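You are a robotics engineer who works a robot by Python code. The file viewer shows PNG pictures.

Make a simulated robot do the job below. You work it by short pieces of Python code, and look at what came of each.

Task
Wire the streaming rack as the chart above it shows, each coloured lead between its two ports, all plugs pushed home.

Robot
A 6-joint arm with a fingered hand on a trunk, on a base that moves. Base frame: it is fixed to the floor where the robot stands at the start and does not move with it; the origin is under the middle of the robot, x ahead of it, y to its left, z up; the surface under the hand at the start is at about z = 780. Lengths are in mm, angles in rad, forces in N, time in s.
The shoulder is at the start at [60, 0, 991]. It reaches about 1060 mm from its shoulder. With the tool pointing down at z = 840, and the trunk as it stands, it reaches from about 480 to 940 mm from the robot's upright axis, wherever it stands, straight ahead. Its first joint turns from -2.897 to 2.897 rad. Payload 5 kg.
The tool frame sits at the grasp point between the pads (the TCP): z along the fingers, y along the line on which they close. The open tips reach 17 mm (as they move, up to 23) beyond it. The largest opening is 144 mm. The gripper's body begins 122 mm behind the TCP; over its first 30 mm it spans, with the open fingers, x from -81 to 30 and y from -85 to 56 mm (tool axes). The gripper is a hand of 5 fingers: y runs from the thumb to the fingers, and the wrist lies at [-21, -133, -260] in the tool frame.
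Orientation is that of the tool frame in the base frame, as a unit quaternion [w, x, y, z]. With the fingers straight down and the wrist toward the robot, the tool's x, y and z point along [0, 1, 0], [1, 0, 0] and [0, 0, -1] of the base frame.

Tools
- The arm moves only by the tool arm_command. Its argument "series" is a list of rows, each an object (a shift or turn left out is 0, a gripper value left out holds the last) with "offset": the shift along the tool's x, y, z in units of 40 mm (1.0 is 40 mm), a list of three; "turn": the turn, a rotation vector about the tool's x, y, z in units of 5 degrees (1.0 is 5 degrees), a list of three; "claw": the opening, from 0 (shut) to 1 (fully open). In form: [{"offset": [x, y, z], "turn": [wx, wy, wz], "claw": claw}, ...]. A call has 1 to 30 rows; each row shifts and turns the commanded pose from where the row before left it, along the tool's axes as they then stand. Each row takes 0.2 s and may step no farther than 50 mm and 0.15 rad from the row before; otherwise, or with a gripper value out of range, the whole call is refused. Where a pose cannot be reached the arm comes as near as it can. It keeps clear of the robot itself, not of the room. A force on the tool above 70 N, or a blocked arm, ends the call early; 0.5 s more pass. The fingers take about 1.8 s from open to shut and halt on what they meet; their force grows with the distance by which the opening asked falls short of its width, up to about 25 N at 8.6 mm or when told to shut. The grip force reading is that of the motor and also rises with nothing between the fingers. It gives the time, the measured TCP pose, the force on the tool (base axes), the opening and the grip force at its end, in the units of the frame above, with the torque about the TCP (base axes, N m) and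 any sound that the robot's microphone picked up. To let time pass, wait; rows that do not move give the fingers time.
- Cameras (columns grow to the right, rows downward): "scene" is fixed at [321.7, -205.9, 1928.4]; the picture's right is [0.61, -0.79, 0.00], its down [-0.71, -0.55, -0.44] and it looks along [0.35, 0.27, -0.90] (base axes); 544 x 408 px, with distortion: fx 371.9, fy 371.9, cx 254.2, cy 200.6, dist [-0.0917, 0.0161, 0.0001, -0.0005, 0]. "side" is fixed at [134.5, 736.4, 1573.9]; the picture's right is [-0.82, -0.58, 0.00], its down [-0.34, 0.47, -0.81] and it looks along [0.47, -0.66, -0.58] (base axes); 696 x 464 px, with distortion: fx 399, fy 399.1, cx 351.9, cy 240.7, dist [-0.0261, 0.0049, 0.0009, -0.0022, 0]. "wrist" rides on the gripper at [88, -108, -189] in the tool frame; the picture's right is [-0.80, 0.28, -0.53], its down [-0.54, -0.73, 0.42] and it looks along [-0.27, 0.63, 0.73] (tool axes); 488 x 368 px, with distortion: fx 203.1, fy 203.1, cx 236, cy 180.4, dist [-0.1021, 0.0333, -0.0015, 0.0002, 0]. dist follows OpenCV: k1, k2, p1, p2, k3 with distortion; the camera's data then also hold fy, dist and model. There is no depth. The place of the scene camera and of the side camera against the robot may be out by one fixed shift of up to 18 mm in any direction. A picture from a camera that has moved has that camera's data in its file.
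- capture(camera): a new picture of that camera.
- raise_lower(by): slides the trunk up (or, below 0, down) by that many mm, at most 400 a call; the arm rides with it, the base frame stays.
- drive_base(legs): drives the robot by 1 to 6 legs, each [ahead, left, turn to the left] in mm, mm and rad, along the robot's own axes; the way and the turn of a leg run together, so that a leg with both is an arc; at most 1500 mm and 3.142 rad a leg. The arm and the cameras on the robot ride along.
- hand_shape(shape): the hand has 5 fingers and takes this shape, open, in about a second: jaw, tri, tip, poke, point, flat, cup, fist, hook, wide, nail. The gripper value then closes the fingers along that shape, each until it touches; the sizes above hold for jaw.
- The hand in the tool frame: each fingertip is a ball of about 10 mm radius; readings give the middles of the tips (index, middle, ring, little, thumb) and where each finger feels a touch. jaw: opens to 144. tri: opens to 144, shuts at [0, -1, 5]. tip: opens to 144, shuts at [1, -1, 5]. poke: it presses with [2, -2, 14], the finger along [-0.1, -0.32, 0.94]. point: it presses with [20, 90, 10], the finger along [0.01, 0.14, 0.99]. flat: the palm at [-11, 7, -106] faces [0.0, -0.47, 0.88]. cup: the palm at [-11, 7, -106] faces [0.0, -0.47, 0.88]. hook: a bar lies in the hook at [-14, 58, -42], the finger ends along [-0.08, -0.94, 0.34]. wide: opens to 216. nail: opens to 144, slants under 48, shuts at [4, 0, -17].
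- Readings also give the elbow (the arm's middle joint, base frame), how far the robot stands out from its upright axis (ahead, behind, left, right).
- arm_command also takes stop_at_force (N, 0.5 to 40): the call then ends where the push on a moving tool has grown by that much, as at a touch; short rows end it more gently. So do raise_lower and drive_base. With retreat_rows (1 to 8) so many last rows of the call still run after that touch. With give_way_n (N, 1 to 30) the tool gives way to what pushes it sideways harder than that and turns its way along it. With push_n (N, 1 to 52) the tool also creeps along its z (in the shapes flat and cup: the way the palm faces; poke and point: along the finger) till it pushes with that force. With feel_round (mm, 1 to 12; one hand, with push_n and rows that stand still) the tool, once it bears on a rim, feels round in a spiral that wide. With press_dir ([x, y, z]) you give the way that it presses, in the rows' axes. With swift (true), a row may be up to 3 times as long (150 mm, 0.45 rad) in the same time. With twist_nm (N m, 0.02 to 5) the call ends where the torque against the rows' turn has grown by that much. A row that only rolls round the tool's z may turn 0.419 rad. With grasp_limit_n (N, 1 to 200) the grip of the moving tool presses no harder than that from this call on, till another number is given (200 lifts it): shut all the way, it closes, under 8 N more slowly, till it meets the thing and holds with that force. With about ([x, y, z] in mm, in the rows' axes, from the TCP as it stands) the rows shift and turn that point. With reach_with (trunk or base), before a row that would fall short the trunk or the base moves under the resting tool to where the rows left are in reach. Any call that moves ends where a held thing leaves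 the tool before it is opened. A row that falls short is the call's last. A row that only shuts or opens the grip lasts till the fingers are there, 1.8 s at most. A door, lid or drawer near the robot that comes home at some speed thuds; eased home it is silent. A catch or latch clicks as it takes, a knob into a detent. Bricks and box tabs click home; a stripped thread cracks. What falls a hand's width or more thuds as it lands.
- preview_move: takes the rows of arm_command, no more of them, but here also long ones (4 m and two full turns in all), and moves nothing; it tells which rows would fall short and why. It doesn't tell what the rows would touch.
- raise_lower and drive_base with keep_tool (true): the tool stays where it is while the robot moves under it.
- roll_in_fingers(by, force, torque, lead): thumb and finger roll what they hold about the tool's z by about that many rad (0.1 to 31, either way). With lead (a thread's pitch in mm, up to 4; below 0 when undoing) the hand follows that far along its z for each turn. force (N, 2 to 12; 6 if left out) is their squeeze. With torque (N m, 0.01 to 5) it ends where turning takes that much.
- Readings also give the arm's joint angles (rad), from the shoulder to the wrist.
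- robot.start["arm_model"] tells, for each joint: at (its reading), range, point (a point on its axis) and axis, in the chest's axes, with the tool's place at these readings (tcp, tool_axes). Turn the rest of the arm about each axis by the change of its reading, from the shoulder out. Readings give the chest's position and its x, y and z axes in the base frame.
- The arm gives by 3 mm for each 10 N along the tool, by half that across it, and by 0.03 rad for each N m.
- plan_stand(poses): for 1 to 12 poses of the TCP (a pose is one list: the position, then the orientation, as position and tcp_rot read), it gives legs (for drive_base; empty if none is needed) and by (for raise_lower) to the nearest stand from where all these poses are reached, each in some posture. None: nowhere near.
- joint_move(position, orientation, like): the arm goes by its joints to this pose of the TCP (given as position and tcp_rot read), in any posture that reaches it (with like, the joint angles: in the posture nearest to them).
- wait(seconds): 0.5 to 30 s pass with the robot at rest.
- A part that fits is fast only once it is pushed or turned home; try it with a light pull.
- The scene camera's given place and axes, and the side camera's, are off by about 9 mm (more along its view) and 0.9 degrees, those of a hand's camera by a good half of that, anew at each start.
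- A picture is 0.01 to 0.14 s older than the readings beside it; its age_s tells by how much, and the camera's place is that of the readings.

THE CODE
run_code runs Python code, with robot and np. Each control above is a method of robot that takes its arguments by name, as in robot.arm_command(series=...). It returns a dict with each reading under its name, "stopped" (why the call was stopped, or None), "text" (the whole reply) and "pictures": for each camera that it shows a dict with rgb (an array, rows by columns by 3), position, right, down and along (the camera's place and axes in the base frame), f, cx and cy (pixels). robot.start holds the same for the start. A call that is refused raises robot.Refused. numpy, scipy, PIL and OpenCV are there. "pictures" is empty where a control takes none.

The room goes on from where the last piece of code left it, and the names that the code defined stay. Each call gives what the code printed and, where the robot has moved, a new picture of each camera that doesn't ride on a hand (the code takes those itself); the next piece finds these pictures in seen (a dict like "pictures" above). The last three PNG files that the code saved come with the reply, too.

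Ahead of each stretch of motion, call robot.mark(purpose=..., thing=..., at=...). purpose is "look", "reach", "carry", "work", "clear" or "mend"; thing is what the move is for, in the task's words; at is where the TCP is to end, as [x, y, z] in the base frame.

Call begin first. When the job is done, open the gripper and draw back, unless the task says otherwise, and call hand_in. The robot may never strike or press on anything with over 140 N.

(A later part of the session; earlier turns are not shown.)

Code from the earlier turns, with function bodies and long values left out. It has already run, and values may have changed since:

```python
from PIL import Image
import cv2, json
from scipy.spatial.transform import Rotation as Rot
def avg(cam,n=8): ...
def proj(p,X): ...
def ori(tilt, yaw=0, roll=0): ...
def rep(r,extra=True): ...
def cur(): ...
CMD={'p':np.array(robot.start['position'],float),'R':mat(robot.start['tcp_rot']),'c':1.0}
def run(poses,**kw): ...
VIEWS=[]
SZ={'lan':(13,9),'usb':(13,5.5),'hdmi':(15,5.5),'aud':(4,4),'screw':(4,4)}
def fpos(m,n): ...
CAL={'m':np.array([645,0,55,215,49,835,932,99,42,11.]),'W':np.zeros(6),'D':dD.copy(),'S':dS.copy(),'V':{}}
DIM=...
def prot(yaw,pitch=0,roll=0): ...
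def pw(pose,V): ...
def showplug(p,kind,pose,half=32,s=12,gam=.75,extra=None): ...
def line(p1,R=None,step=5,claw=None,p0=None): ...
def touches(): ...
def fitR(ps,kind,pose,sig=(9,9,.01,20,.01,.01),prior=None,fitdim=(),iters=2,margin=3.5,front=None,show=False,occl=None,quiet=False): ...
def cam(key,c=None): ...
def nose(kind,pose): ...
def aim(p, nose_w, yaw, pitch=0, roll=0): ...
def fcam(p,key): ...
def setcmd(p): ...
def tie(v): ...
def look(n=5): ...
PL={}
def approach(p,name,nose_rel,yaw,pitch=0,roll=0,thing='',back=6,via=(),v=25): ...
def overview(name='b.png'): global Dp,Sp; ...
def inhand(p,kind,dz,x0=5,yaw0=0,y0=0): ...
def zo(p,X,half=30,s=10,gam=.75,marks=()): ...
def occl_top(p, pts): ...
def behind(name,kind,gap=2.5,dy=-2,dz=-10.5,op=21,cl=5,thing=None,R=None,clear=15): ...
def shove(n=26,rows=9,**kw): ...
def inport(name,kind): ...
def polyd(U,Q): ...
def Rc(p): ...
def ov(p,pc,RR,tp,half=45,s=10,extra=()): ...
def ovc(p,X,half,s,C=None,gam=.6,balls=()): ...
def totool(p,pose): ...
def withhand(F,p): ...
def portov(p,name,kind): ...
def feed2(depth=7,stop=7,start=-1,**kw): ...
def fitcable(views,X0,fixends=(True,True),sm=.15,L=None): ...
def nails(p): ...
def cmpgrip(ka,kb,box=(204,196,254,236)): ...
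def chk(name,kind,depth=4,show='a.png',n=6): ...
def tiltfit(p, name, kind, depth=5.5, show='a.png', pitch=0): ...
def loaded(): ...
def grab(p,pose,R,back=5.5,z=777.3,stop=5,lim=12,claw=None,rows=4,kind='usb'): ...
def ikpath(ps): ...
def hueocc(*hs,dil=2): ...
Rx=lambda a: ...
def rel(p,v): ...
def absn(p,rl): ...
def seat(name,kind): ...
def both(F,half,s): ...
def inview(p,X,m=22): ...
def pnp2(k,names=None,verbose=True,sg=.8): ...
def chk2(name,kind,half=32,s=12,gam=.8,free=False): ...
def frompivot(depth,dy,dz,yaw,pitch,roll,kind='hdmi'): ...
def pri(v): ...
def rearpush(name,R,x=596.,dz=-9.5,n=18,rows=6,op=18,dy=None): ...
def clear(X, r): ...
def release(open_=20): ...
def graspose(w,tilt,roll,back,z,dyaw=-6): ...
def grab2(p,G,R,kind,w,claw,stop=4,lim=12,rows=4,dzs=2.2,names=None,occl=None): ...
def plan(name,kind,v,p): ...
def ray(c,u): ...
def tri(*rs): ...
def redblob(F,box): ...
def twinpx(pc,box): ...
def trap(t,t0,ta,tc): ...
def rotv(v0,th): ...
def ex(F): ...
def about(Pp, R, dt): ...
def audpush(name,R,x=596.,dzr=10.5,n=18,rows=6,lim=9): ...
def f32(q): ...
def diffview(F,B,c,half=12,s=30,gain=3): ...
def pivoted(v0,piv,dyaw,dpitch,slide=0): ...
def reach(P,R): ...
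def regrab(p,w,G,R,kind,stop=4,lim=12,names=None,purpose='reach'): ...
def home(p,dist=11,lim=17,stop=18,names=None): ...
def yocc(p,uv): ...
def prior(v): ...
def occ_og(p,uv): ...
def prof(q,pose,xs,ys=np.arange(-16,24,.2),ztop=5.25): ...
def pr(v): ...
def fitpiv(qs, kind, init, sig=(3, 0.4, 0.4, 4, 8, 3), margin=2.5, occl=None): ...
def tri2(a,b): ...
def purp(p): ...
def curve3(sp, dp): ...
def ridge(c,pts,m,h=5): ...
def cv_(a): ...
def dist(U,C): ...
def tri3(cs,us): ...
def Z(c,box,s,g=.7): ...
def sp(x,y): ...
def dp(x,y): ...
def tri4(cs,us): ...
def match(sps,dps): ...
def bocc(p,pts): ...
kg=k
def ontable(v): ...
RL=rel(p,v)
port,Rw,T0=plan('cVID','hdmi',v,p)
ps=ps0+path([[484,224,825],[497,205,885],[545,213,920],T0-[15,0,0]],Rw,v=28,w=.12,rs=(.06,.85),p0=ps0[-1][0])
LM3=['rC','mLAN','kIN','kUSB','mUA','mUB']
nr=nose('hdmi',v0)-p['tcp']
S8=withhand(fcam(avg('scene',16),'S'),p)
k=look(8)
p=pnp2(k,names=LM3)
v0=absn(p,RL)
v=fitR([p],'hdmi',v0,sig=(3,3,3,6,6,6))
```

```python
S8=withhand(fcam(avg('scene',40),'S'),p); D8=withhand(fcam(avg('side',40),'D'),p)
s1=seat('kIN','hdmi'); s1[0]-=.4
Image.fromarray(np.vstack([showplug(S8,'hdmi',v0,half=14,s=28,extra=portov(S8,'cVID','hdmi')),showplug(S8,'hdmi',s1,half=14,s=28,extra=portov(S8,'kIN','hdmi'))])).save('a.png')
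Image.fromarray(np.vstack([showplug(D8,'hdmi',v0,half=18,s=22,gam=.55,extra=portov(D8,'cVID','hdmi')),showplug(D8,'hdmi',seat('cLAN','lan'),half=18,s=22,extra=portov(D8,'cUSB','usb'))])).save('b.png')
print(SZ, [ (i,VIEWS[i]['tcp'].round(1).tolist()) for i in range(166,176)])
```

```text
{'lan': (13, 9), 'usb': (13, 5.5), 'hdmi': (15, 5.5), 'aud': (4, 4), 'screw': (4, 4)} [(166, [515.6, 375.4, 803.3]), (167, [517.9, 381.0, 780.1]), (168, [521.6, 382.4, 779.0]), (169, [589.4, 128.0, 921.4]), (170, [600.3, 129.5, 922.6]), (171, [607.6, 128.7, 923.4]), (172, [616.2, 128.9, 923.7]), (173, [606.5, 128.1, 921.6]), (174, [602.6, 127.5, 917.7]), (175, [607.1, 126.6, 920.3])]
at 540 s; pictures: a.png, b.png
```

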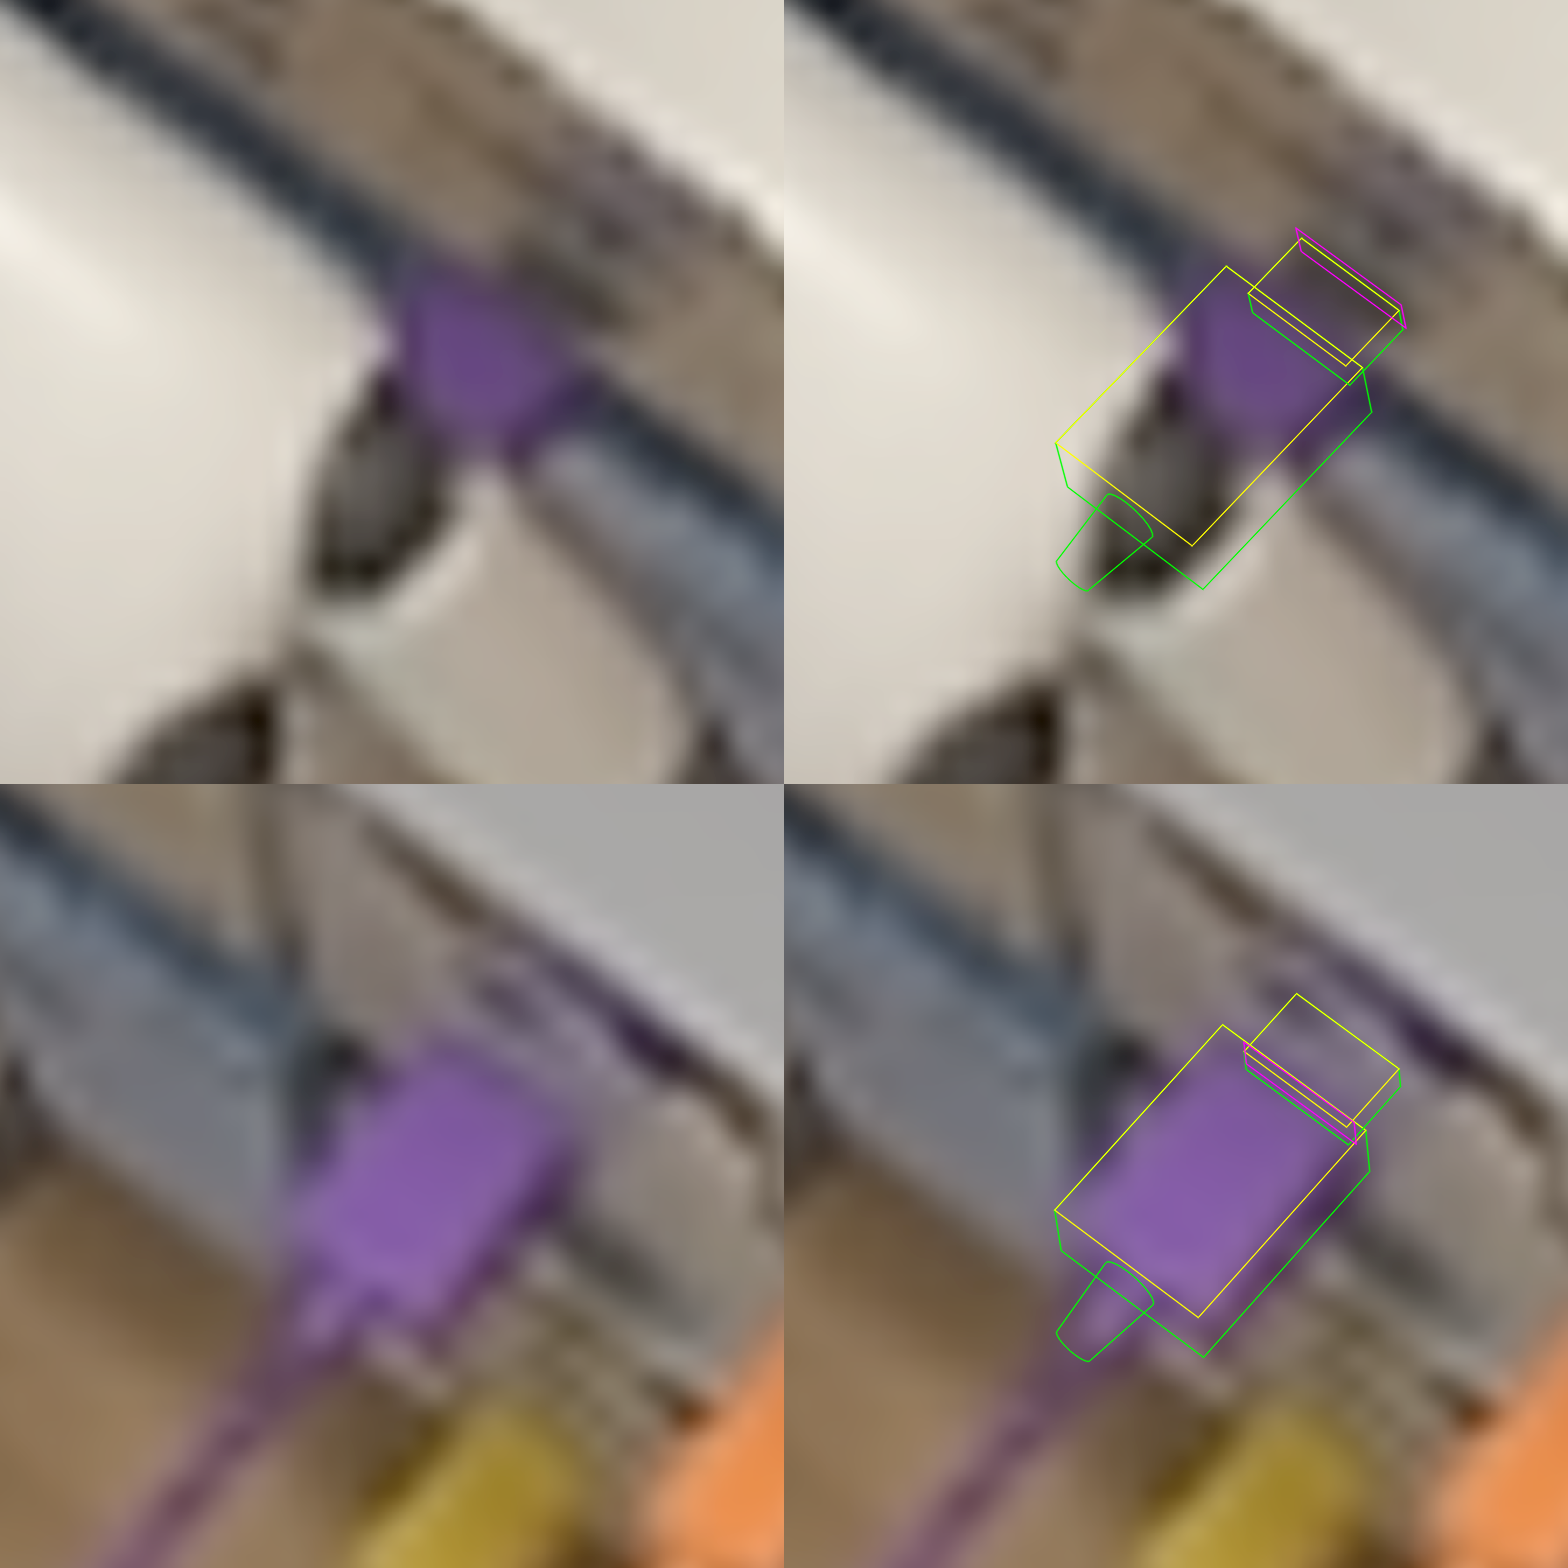

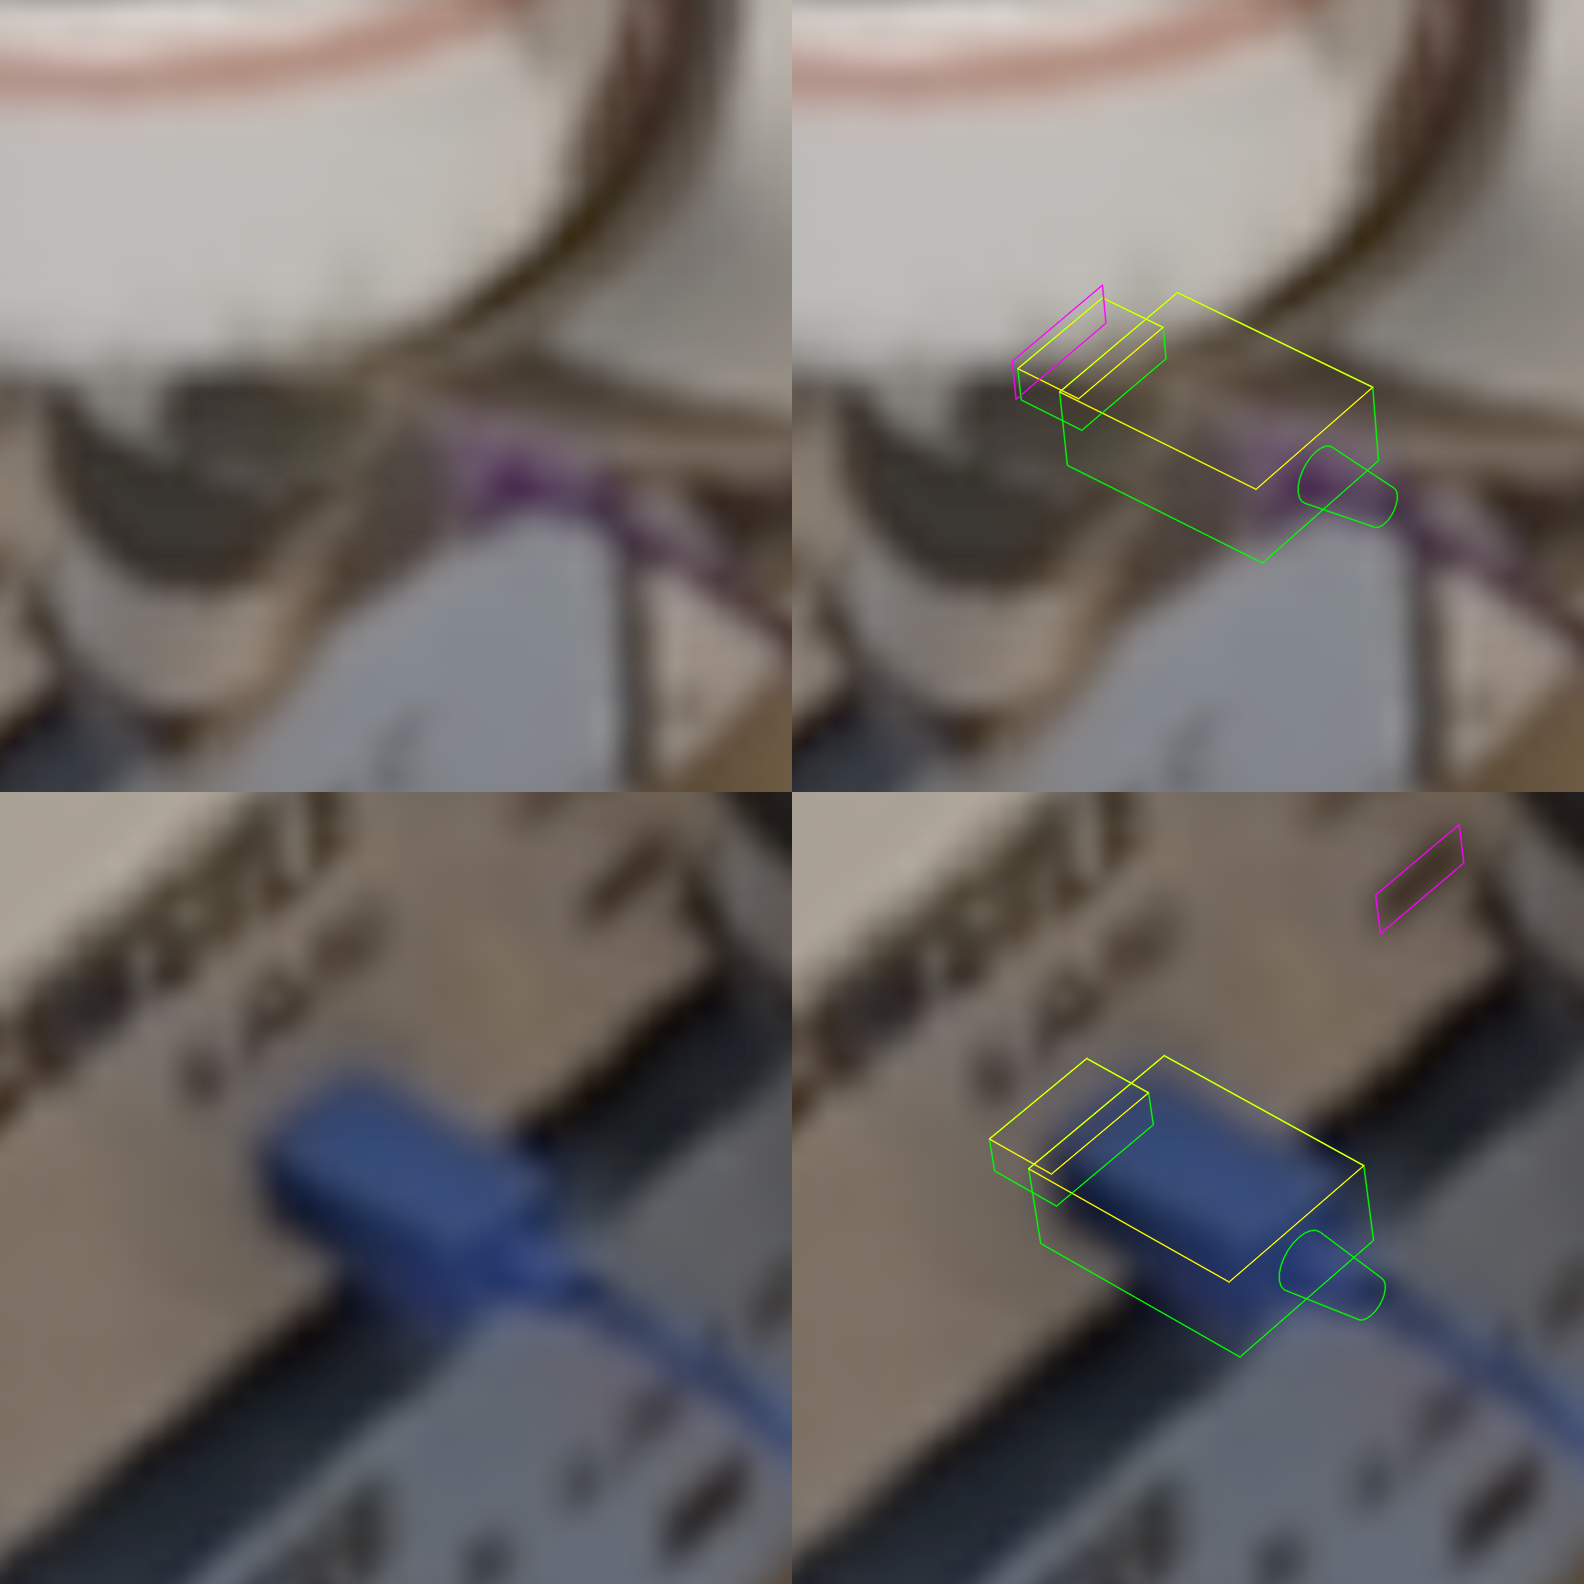

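```python
def chroma(c):
    I=f32(c) if 'f32' not in c else c['f32']; return ((I[...,0]+I[...,2])/2-I[...,1]).astype(np.float32)
def prof(c,pose,xs,m=None,ys=np.arange(-20,20.1,.5),dz=0):
    m=chroma(c) if m is None else m; out=[]
    for x in xs:
        uv=proj(c,pw(pose,np.c_[np.full(len(ys),x),ys,np.full(len(ys),dz)])).astype(np.float32); out.append(cv2.remap(m,uv[:,0][None],uv[:,1][None],cv2.INTER_CUBIC)[0])
    return ys,np.mean(out,0)
def edges(ys,f):
    i=f.argmax(); b0=np.median(f[:6]); b1=np.median(f[-6:]); 
    l=np.interp((f[i]+b0)/2,np.maximum.accumulate(f[:i+1]),ys[:i+1]); r=np.interp((f[i]+b1)/2,np.maximum.accumulate(f[i:][::-1]),ys[i:][::-1]); return round(l,2),round(r,2),round((l+r)/2,2),round(f[i],1),round(b0,1),round(b1,1)
for nm,po in (('held',v0),('kIN',s1)):
    for xs in ([6,7,8],[9,10,11],[12,13,14]):
        ys,f=prof(S8,po,xs); print(nm,xs,edges(ys,f))
ys,f=prof(S8,s1,[-5,0,5]); print('kIN mid',edges(ys,f))
for nm,po in (('held',v0),('kIN',s1)):
    for xs in ([6,7,8],[9,10,11]):
        ys,f=prof(p,po,xs); print('wrist',nm,xs,edges(ys,f))
for kk in (169,170,171):
    q=cam(kk); print(kk,q['tcp'],Rot.from_matrix(q['R']@ori(28,-6).T).as_rotvec(degrees=True))
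    vv=fitR([q],'hdmi',np.r_[q['tcp']+[8.3,0,7],0,0,0],sig=(3,3,3,6,6,6)); print(nose('hdmi',vv)-fpos(CAL['m'],'kIN'))
```

```text
held [6, 7, 8] (np.float64(-9.3), np.float64(11.31), np.float64(1.0), np.float32(41.1), np.float32(2.8), np.float32(0.3))
held [9, 10, 11] (np.float64(-9.21), np.float64(12.16), np.float64(1.48), np.float32(40.8), np.float32(2.2), np.float32(2.1))
held [12, 13, 14] (np.float64(-9.07), np.float64(12.6), np.float64(1.77), np.float32(33.5), np.float32(1.5), np.float32(2.6))
kIN [6, 7, 8] (np.float64(-9.69), np.float64(11.47), np.float64(0.89), np.float32(55.8), np.float32(0.9), np.float32(0.9))
kIN [9, 10, 11] (np.float64(-9.41), np.float64(11.4), np.float64(0.99), np.float32(51.8), np.float32(1.6), np.float32(1.7))
kIN [12, 13, 14] (np.float64(-9.28), np.float64(11.37), np.float64(1.04), np.float32(41.3), np.float32(1.6), np.float32(2.2))
kIN mid (np.float64(-10.19), np.float64(11.0), np.float64(0.41), np.float32(59.2), np.float32(-0.3), np.float32(1.1))
wrist held [6, 7, 8] (np.float64(-13.25), np.float64(10.0), np.float64(-1.63), np.float32(38.2), np.float32(-2.0), np.float32(0.8))
wrist held [9, 10, 11] (np.float64(-13.28), np.float64(10.2), np.float64(-1.54), np.float32(38.4), np.float32(-1.5), np.float32(1.1))
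wrist kIN [6, 7, 8] (np.float64(-14.96), np.float64(7.65), np.float64(-3.66), np.float32(64.2), np.float32(5.7), np.float32(1.2))
wrist kIN [9, 10, 11] (np.float64(-15.01), np.float64(7.45), np.float64(-3.78), np.float32(59.8), np.float32(5.2), np.float32(0.8))
169 [590.35 127.49 921.36] [-5.53  0.1  -1.24]
hdmi pose [598.4  130.99 933.4   -0.62  -5.54  -4.14] sd [0.04 0.17 0.24 0.21 0.31 0.36] rms 1.95 {}
[-14.65   1.94   1.29]
170 [600.4  129.37 923.64] [-1.5  -0.14 -0.84]
hdmi pose [609.39 129.2  930.66  -1.23  -4.36  -2.32] sd [0.04 0.16 0.27 0.22 0.34 0.39] rms 1.21 {}
[-3.62 -0.08 -1.  ]
171 [607.08 128.97 923.75] [-1.54 -0.21 -0.95]
hdmi pose [616.01 129.54 931.06   1.27   1.58  -1.39] sd [0.06 0.17 0.28 0.39 0.75 0.4 ] rms 1.13 {}
[3.05 1.22 1.7 ]
at 540 s; pictures: none, as the robot has not moved
```

```python
r=robot.wait(seconds=1.0); print(r['text'])
def nosecut(kk,po):
    q=cam(kk); I=f32(q).mean(2); ys=np.arange(-14,14.1,.25); out=[]
    for x in (15.5,17,18.5):
        uv=proj(q,pw(po,np.c_[np.full(len(ys),x),ys,np.full(len(ys),2.25)])).astype(np.float32); out.append(cv2.remap(f32(q)[...,2].astype(np.float32),uv[:,0][None],uv[:,1][None],cv2.INTER_CUBIC)[0])
    f=np.mean(out,0); g=np.gradient(cv2.GaussianBlur(f[None],(0,0),2)[0]); return ys[g.argmax()],ys[g.argmin()]
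for kk in (195,196,197): print(kk,nosecut(kk,absn(cam(kk),RL)))
```

```text
time: 540.6
position: [607.4, 219.5, 917.9]
tcp_rot: [0.008, 0.979, -0.083, 0.187]
contact_force: [-3.0, 0.9, 0.2]
mean force: [-2.56, 1.15, 0.08]
torque: [-0.01, -0.04, 0.01]
opening: 14.6
grasp_force: 11.7
shape: nail
fingertips: [[4.4, 16.0, -15.0], [-11.2, -3.0, -83.6], [-35.2, -6.2, -92.9], [-51.5, -8.1, -100.1], [2.8, -18.6, -18.2]]
touch: [[3.5, 8.9, -14.7], -, -, -, [4.1, -11.5, -18.5]]
joint angles: [-0.677, 0.463, 0.0, 1.538, -1.216, 1.785, 2.166]
elbow: [211.1, 117.9, 1289.0]
trunk travel left (down, up): [-400.0, 190.0]
robot x, y, heading: [1.4, 0.7, -0.003]
stands out: [649.0, 319.0, 429.0, 319.0]
chest position: [0.3, 1.7, 990.5]
chest axes: [[1.0, 0.0, -0.0008], [0.0, 1.0, -0.0014], [0.0008, 0.0014, 1.0]]
195 (np.float64(-7.0), np.float64(6.25))
196 (np.float64(-7.0), np.float64(6.25))
197 (np.float64(-7.0), np.float64(6.25))
at 541 s; pictures: scene, side
```

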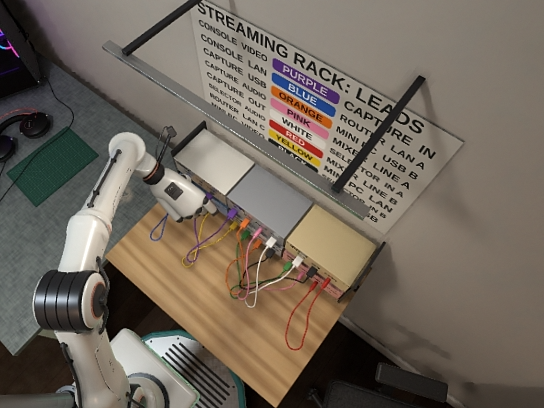

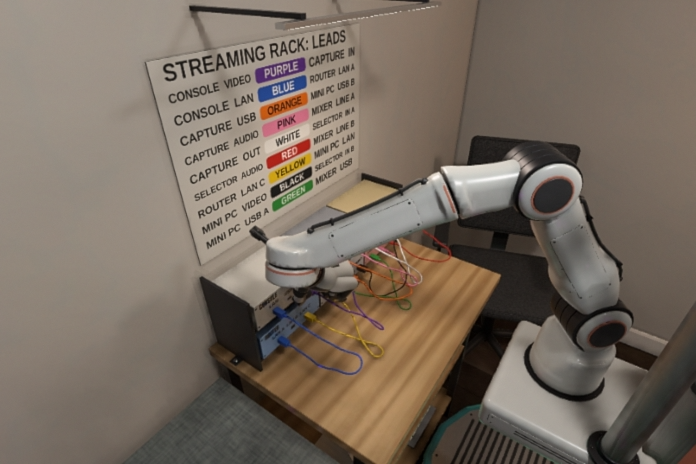

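```python
rep(r); setcmd(p); P0=CMD['p'].copy(); Rw=PL['Rw']; print(P0)
robot.mark(purpose='mend',thing=PL['thing'],at=[float(x) for x in P0+[4,.7,1.2]])
d=np.array([0,.7,1.2])
r=run([(P0+[-1.5,.2,.2],Rw,None),(P0+d+[-1.8,0,0],Rw,None)]); touches()
print(cur()[0]-P0)
r=run([(P0+d+[x,0,0],Rw,None) for x in (-.8,.5,2,3.5,5)],stop_at_force=5); touches()
k=look(8); p=pnp2(k,names=LM3); v0=absn(p,RL); print(v0,'nose',nose('hdmi',v0)-port); cmpgrip(k-1,k,box=(196,190,256,236))
Image.fromarray(showplug(p,'hdmi',v0,half=36,s=11,extra=portov(p,'cVID','hdmi'))).save('a.png')
```

```text
t 540.6 p [607.4, 219.5, 917.9] F [-3.0, 0.9, 0.2] T [-0.01, -0.04, 0.01] open 14.6 grip 11.7 stop None
  > mean force: [-2.56, 1.15, 0.08]
  > touch: [[3.5, 8.9, -14.7], -, -, -, [4.1, -11.5, -18.5]]
[606.94 218.77 917.06]
t 541.3 p [605.2, 218.1, 919.0] F [0.3, -0.6, 0.2] T [0.0, -0.01, -0.01] open 14.5 grip 12.2 stop None
  > touch: [[3.1, 9.2, -15.1], -, -, -, [4.4, -11.2, -18.4]]
  > joints allow a turn about the tool's z of: [1.396, -2.269]
   meas-cmd [ 0.06 -1.37  0.74] deg [-0.08  0.24  0.09] tips [4.4, 16.0, -15.0] [2.8, -18.6, -18.2]
touch world [[601.2, 209.2, 934.1], None, None, None, [604.6, 229.3, 937.9]]
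[-1.74 -0.67  1.94]
t 542.6 p [606.7, 218.6, 919.6] F [-1.5, 0.5, 0.1] T [-0.03, 0.0, -0.01] open 14.5 grip 11.7 stop stopped in row 4: the force on the tool changed by as much as was asked; the commanded pose now lies on the row's line, as far along as the tool got
  > touch: [[2.5, 9.4, -14.5], -, -, -, [4.2, -10.3, -17.7]]
  > joints allow a turn about the tool's z of: [1.396, -2.269]
  > stopped in row 4: the force on the tool changed by as much as was asked; the commanded pose now lies on the row's line, as far along as the tool got
   meas-cmd [-5.24 -0.87  1.34] deg [-0.08  0.24  0.09] tips [4.4, 16.0, -15.0] [2.8, -18.6, -18.2]
touch world [[602.3, 209.6, 933.9], None, None, None, [606.0, 228.9, 937.8]]
pnp2 198 ['rC', 'mLAN', 'kIN', 'kUSB', 'mUA'] 0 d [ 1.65 -0.12  0.52] sd [0.37 0.51 0.62] res [ 2.3  0.7 -2.1 -0.3 -1.6  0.1 -0.1 -0.8  0.8 -0.2] true tcp [607.83 219.37 919.02] cmd [611.94 219.47 918.26]
[614.27 220.25 931.05  -0.49  -1.28  -0.13] nose [0.9  0.39 0.59]
at 543 s; pictures: scene, side, c.png, a.png
```

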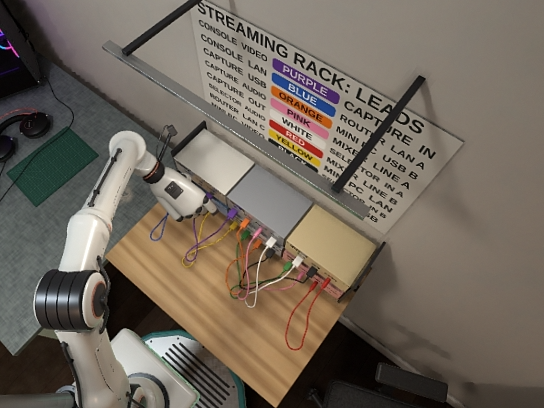

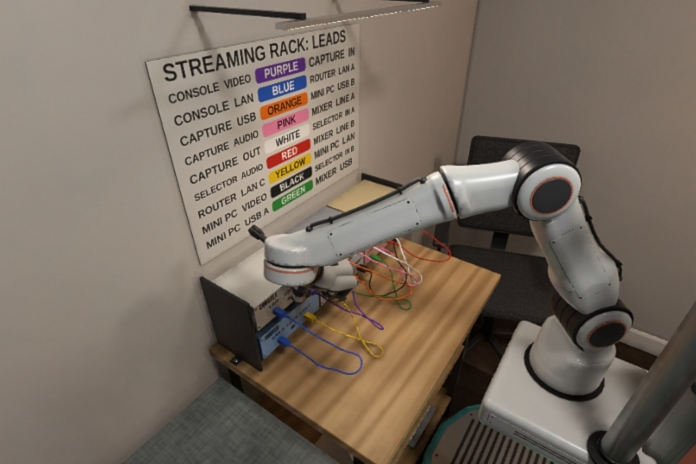

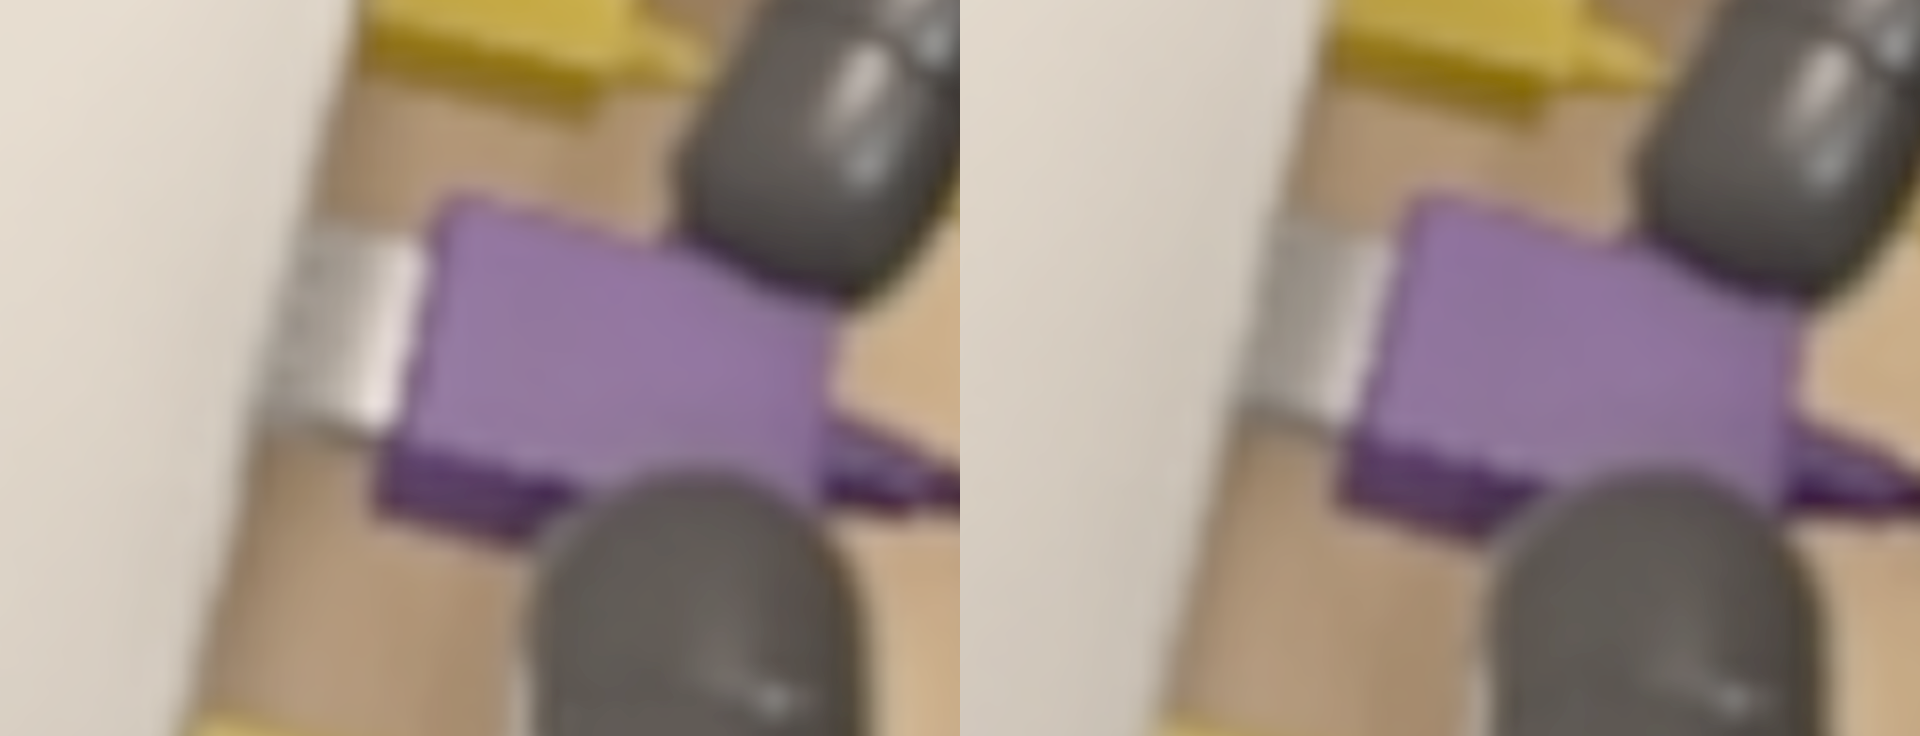

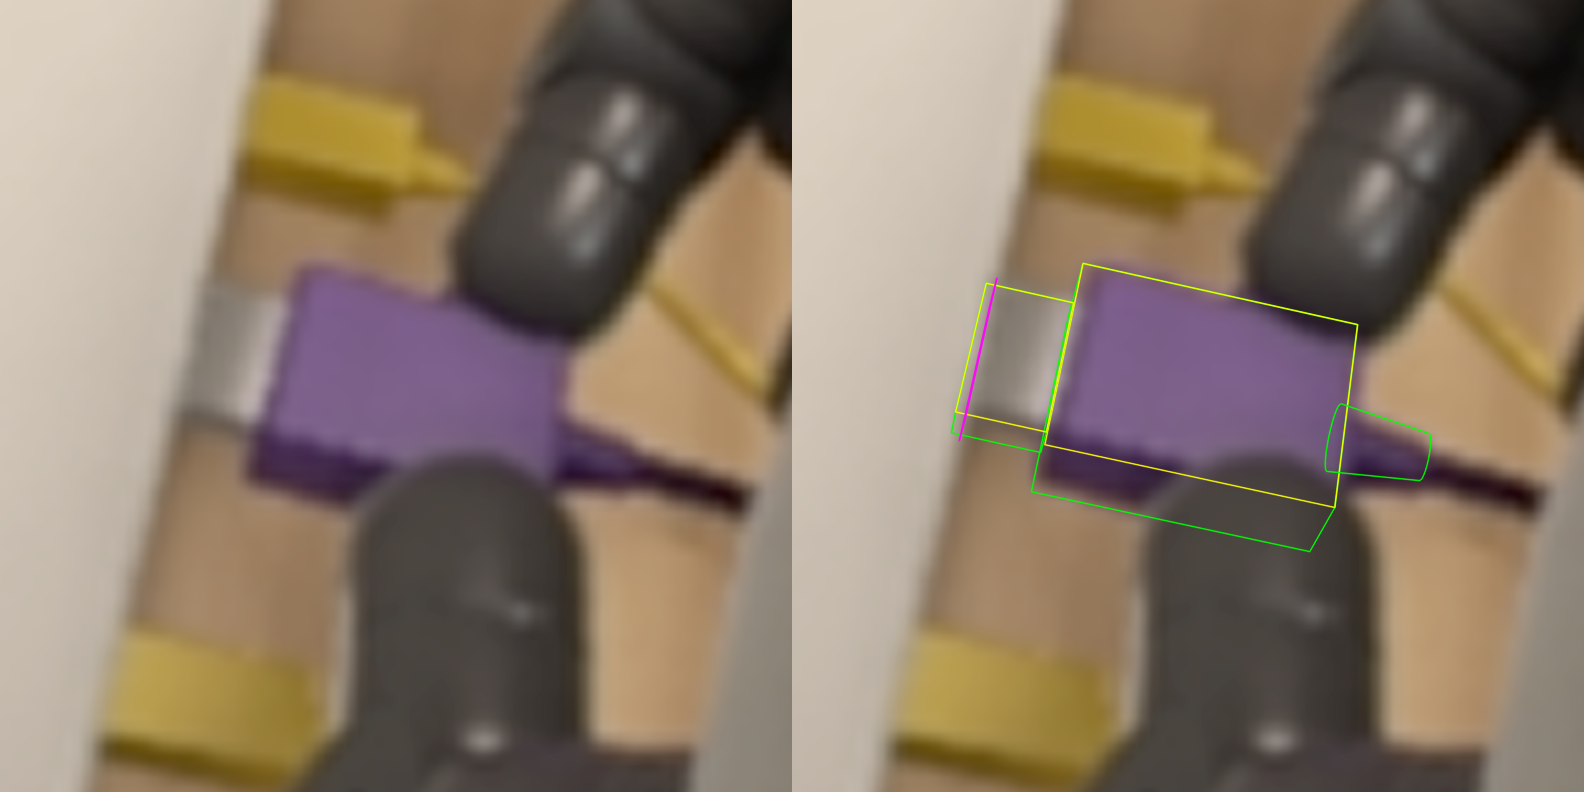

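```python
S8=withhand(fcam(avg('scene',8),'S'),p); D8=withhand(fcam(avg('side',8),'D'),p)
Image.fromarray(Z(D8,(170,0,450,60),6,1)).save('a.png'); Image.fromarray(Z(S8,(90,0,430,235),5,1)).save('b.png')
def mirror(kk,po,kind,xs):
    q=cam(kk); C=np.array(q['position'],float); M=prot(*po[3:6]); out=[]
    for x in xs:
        X=pw(po,np.array([[DIM[kind]['L']/2+x,0,DIM[kind]['nh']/2]]))[0]; d=X-C; d/=np.linalg.norm(d); n=M[:,2]; rr=d-2*(d@n)*n
        u=proj(q,X)[0]; I=cv2.getRectSubPix(f32(q).astype(np.float32),(1,1),(float(u[0]),float(u[1])))[0,0]
        out.append((X,rr,I.mean()))
    return out
RLb=None
cases=[(176,np.array([489.4,111.9,787.4,-40.6,0,0]),'lan'),(177,np.array([489.4,112.2,787.4,-39.7,0,0]),'lan'),(179,np.array([598.6,315.6,929.1,-.5,-.3,0]),'lan'),(180,np.array([605.3,316.3,930,0,0,0]),'lan'),(181,np.array([615.6,315.8,930,2,0,0]),'lan'),
 (169,np.array([598.4,129,928.5,-.6,0,0]),'hdmi'),(170,np.array([609.4,129.2,930.6,-1,0,0]),'hdmi'),(171,np.array([616,129,930.3,1,0,0]),'hdmi')]+[(kk,absn(cam(kk),RL)+[-(kk>196),0,0,0,0,0],'hdmi') for kk in (195,196,197,198)]
for kk,po,kind in cases:
    o=mirror(kk,po,kind,[1.5,3,4.5,6,7.5]); print(kk,'cam',np.round(cam(kk)['position'],0),'X',o[0][0].round(0),'ang',[round(float(np.degrees(np.arctan2(a[1][0],a[1][2]))),1) for a in o],'ay %.1f'%np.degrees(np.arcsin(o[0][1][1])),'I',[int(a[2]) for a in o])
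```

```text
176 cam [ 485.  167. 1006.] X [501. 102. 791.] ang [4.3, 4.6, 4.9, 5.2, 5.5] ay -16.7 I [210, 237, 232, 228, 225]
177 cam [548. 188. 999.] X [501. 102. 791.] ang [-12.7, -12.4, -12.1, -11.8, -11.5] ay -22.0 I [122, 125, 125, 125, 127]
179 cam [ 597.  411. 1126.] X [614. 315. 933.] ang [5.7, 6.1, 6.6, 7.0, 7.4] ay -26.2 I [229, 248, 246, 242, 238]
180 cam [ 601.  413. 1126.] X [621. 316. 934.] ang [5.7, 6.1, 6.6, 7.0, 7.5] ay -26.6 I [233, 248, 244, 240, 235]
181 cam [ 613.  412. 1127.] X [631. 316. 934.] ang [5.4, 5.8, 6.3, 6.7, 7.2] ay -26.3 I [220, 237, 230, 200, 104]
169 cam [ 593.  254. 1111.] X [613. 129. 931.] ang [6.5, 7.0, 7.4, 7.9, 8.4] ay -34.6 I [106, 112, 93, 80, 67]
170 cam [ 601.  242. 1122.] X [624. 129. 933.] ang [7.0, 7.4, 7.9, 8.3, 8.8] ay -30.8 I [101, 90, 74, 64, 50]
171 cam [ 608.  242. 1122.] X [631. 129. 933.] ang [7.0, 7.4, 7.9, 8.3, 8.7] ay -30.6 I [101, 86, 68, 61, 63]
195 cam [ 619.  317. 1122.] X [613. 218. 933.] ang [-1.4, -0.9, -0.5, -0.0, 0.4] ay -28.2 I [173, 158, 126, 106, 97]
196 cam [ 631.  320. 1120.] X [624. 220. 932.] ang [-1.0, -0.6, -0.1, 0.4, 0.8] ay -27.7 I [170, 152, 123, 111, 103]
197 cam [ 635.  320. 1119.] X [627. 220. 931.] ang [-1.3, -0.8, -0.4, 0.1, 0.6] ay -27.7 I [171, 176, 139, 116, 107]
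198 cam [ 639.  320. 1121.] X [628. 220. 933.] ang [-0.6, -0.2, 0.3, 0.8, 1.2] ay -27.7 I [140, 131, 108, 99, 101]
at 543 s; pictures: a.png, b.png
```

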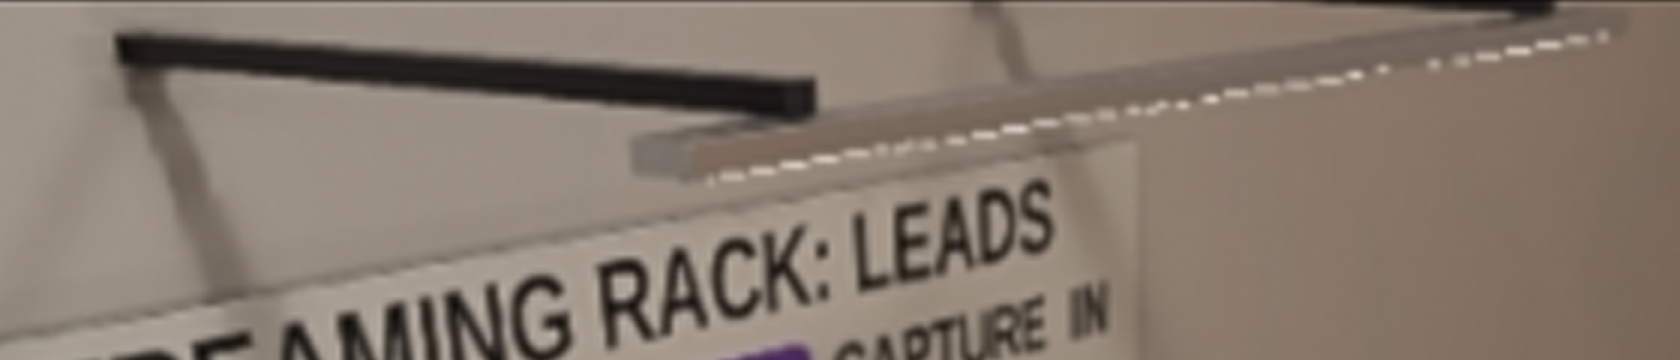

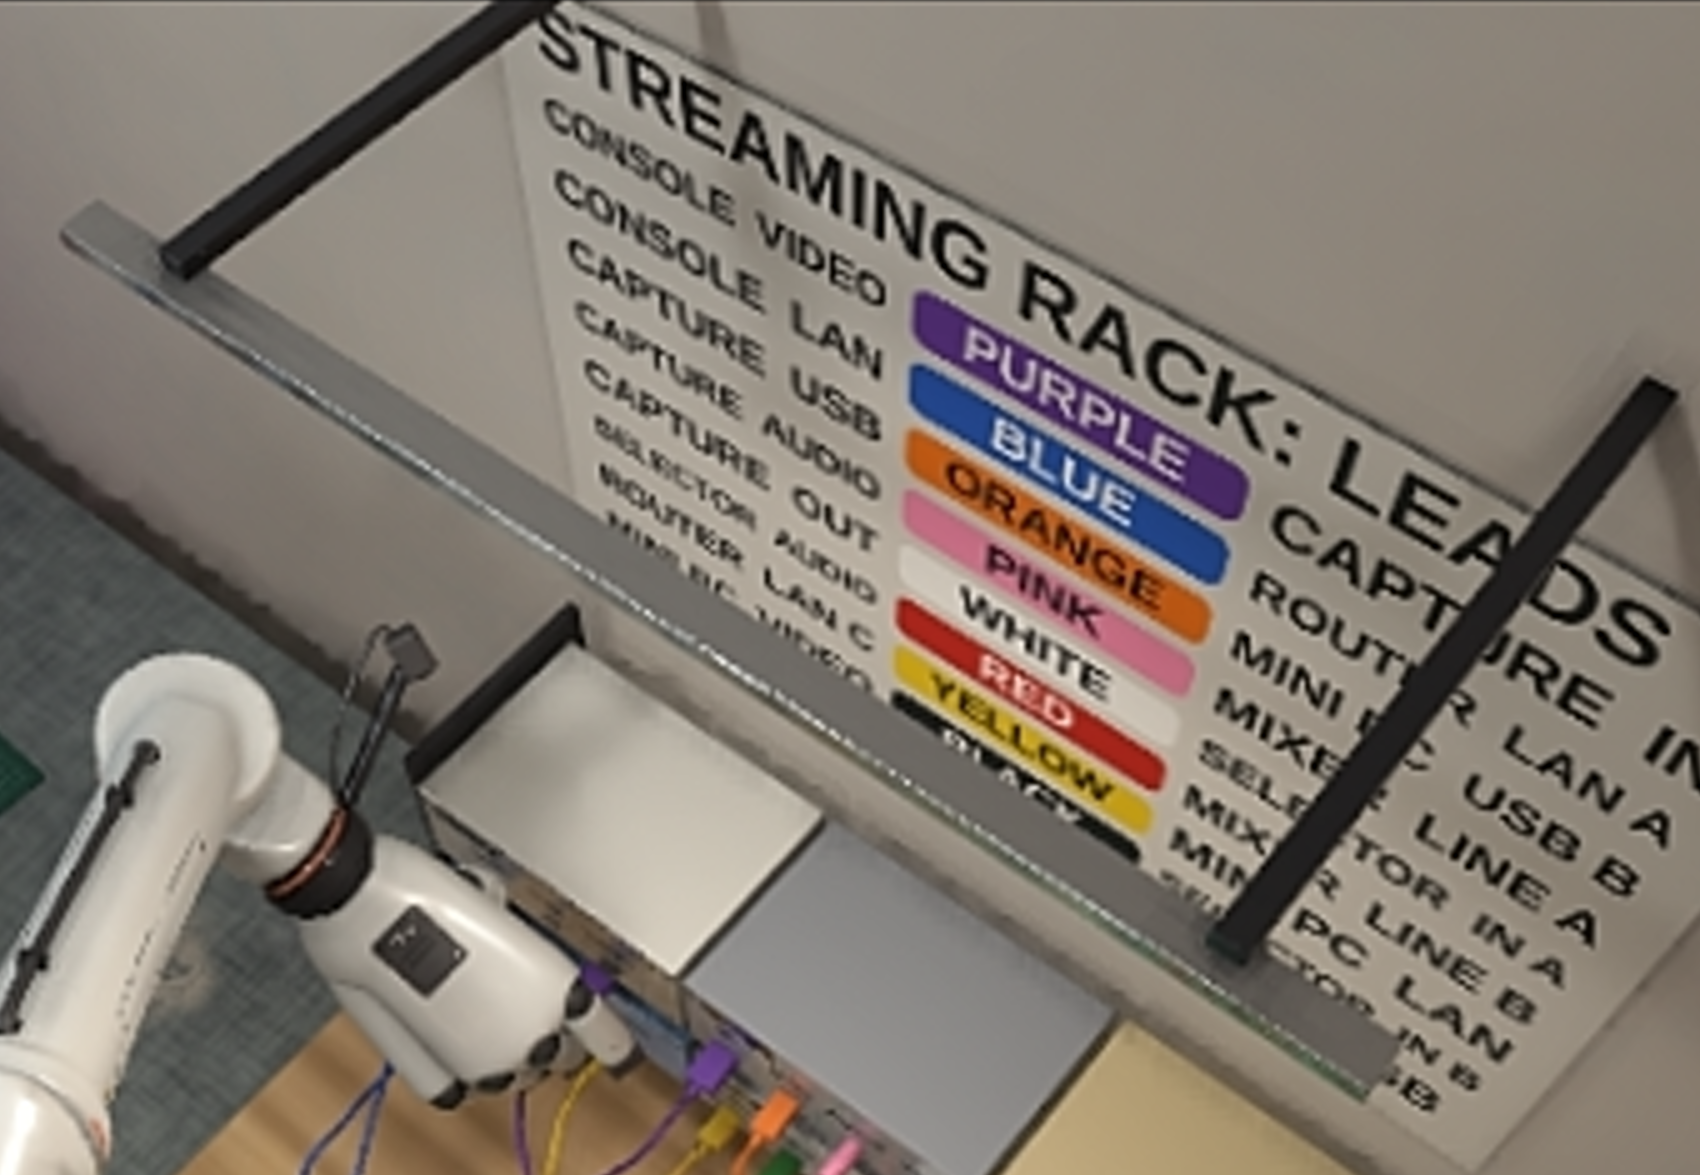

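```python
def s2(x,y): return np.array([90+x/5-.5,y/5-.5])
def d2(x,y): return np.array([170+x/6-.5,y/6-.5])
La,e1=tri4([S8,D8],[s2(82,220),d2(662,148)]); Lb,e2=tri4([S8,D8],[s2(1385,1072),d2(1612,18)]); print(La,e1,Lb,e2)
for kk,po,kind in cases:
    o=mirror(kk,po,kind,[1.5,3,4.5,6,7.5]); out=[]
    for X,rr,I in o:
        zL=(La[2]+Lb[2])/2-10; H=X+rr*(zL-X[2])/rr[2]; xl=np.interp(H[1],[Lb[1],La[1]],[Lb[0],La[0]])
        out.append('%.1f:%d'%(np.degrees(np.arctan2(rr[0],rr[2])-np.arctan2(xl-X[0],zL-X[2])),I))
    print(kk,'hit y %d'%H[1],out)
```

```text
[ 550.42  306.03 1498.95] 0.5104569070697516 [ 547.84 -191.4  1497.23] 1.7004730101227992
176 hit y -124 ['0.4:210', '0.8:237', '1.2:232', '1.6:228', '2.0:225']
177 hit y -202 ['-16.6:122', '-16.2:125', '-15.8:125', '-15.4:125', '-15.0:127']
179 hit y 40 ['12.3:229', '12.9:248', '13.5:246', '14.1:242', '14.7:238']
180 hit y 37 ['13.1:233', '13.7:248', '14.2:244', '14.8:240', '15.4:235']
181 hit y 41 ['13.8:220', '14.4:237', '15.0:230', '15.6:200', '16.2:104']
169 hit y -258 ['13.2:106', '13.8:112', '14.4:93', '15.1:80', '15.7:67']
170 hit y -204 ['14.8:101', '15.4:90', '16.0:74', '16.6:64', '17.2:50']
171 hit y -201 ['15.5:101', '16.1:86', '16.7:68', '17.3:61', '17.9:63']
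195 hit y -79 ['5.3:173', '5.9:158', '6.5:126', '7.1:106', '7.7:97']
196 hit y -72 ['6.7:170', '7.3:152', '8.0:123', '8.6:111', '9.2:103']
197 hit y -73 ['6.8:171', '7.4:176', '8.0:139', '8.6:116', '9.2:107']
198 hit y -72 ['7.6:140', '8.2:131', '8.8:108', '9.4:99', '10.0:101']
at 543 s; pictures: none, as the robot has not moved
```

```python
c=nosecut(198,v0); cy=(c[0]+c[1])/2; print(c)
dz=2.0
nr=nose('hdmi',v0)-p['tcp']+[0,cy+.52*dz,dz]; print(nr, 'true nose',p['tcp']+nr-port)
setcmd(p); nt,Rw=aim(p,p['tcp']+nr,v0[3]-1.0,v0[4]+3.0,0.5); T0=port-Rw@nt; PL.update(T0=T0,Rw=Rw,nt=nt); print(T0,T0-p['tcp'])
robot.mark(purpose='mend',thing=PL['thing'],at=[float(x) for x in T0])
P0=CMD['p'].copy(); ps=[(P0+[-2.5,0,0],CMD['R'],None)]; ps+=line(T0+[-2,0,0],Rw,step=1.2,p0=ps[0][0])
r=run(ps); touches()
k=look(8); p=pnp2(k,names=LM3); v0=absn(p,RL); print(v0,'RL nose',nose('hdmi',v0)-port,'true',p['tcp']+p['R']@nt-port, nosecut(k,v0)); cmpgrip(k-1,k,box=(196,190,256,236))
print(['%.1f:%d'%(np.degrees(np.arctan2(rr[0],rr[2])-np.arctan2(549-X[0],1488-X[2])),I) for X,rr,I in mirror(k,v0,'hdmi',[1.5,3,4.5,6,7.5])])
Image.fromarray(showplug(p,'hdmi',v0,half=36,s=11,extra=portov(p,'cVID','hdmi'))).save('a.png')
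```

```text
(np.float64(-7.25), np.float64(5.75))
[28.64  0.99 13.54] true nose [0.9  0.68 2.59]
[606.56 217.97 917.31] [-1.27 -1.4  -1.71]
t 543.5 p [602.7, 218.2, 916.5] F [-0.9, -0.7, -0.3] T [-0.03, -0.03, 0.01] open 14.5 grip 12.2 stop None
  > touch: [[2.5, 8.3, -15.0], -, -, -, [4.3, -10.8, -16.0]]
  > joints allow a turn about the tool's z of: [1.571, -2.094]
   meas-cmd [-1.86  0.23 -0.81] deg [ 0.21  0.23 -0.2 ] tips [4.4, 16.0, -15.0] [2.8, -18.6, -18.2]
touch world [[599.0, 210.3, 931.5], None, None, None, [603.2, 229.0, 933.1]]
pnp2 199 ['rC', 'kIN', 'kUSB', 'mUA'] 0 d [ 2.01 -1.05  1.24] sd [0.36 0.64 0.77] res [-2.4 -0.3  0.3  0.4  1.3 -0.5 -0.8 -0.6] true tcp [605.36 217.6  917.06] cmd [604.56 217.97 917.31]
[612.18 218.65 928.86   0.51  -3.2   -0.33] RL nose [-1.22 -0.83 -2.34] true [-1.16 -0.53 -0.34] (np.float64(8.25), np.float64(6.0))
['10.1:128', '10.7:111', '11.3:101', '11.9:97', '12.6:91']
at 544 s; pictures: scene, side, c.png, a.png
```

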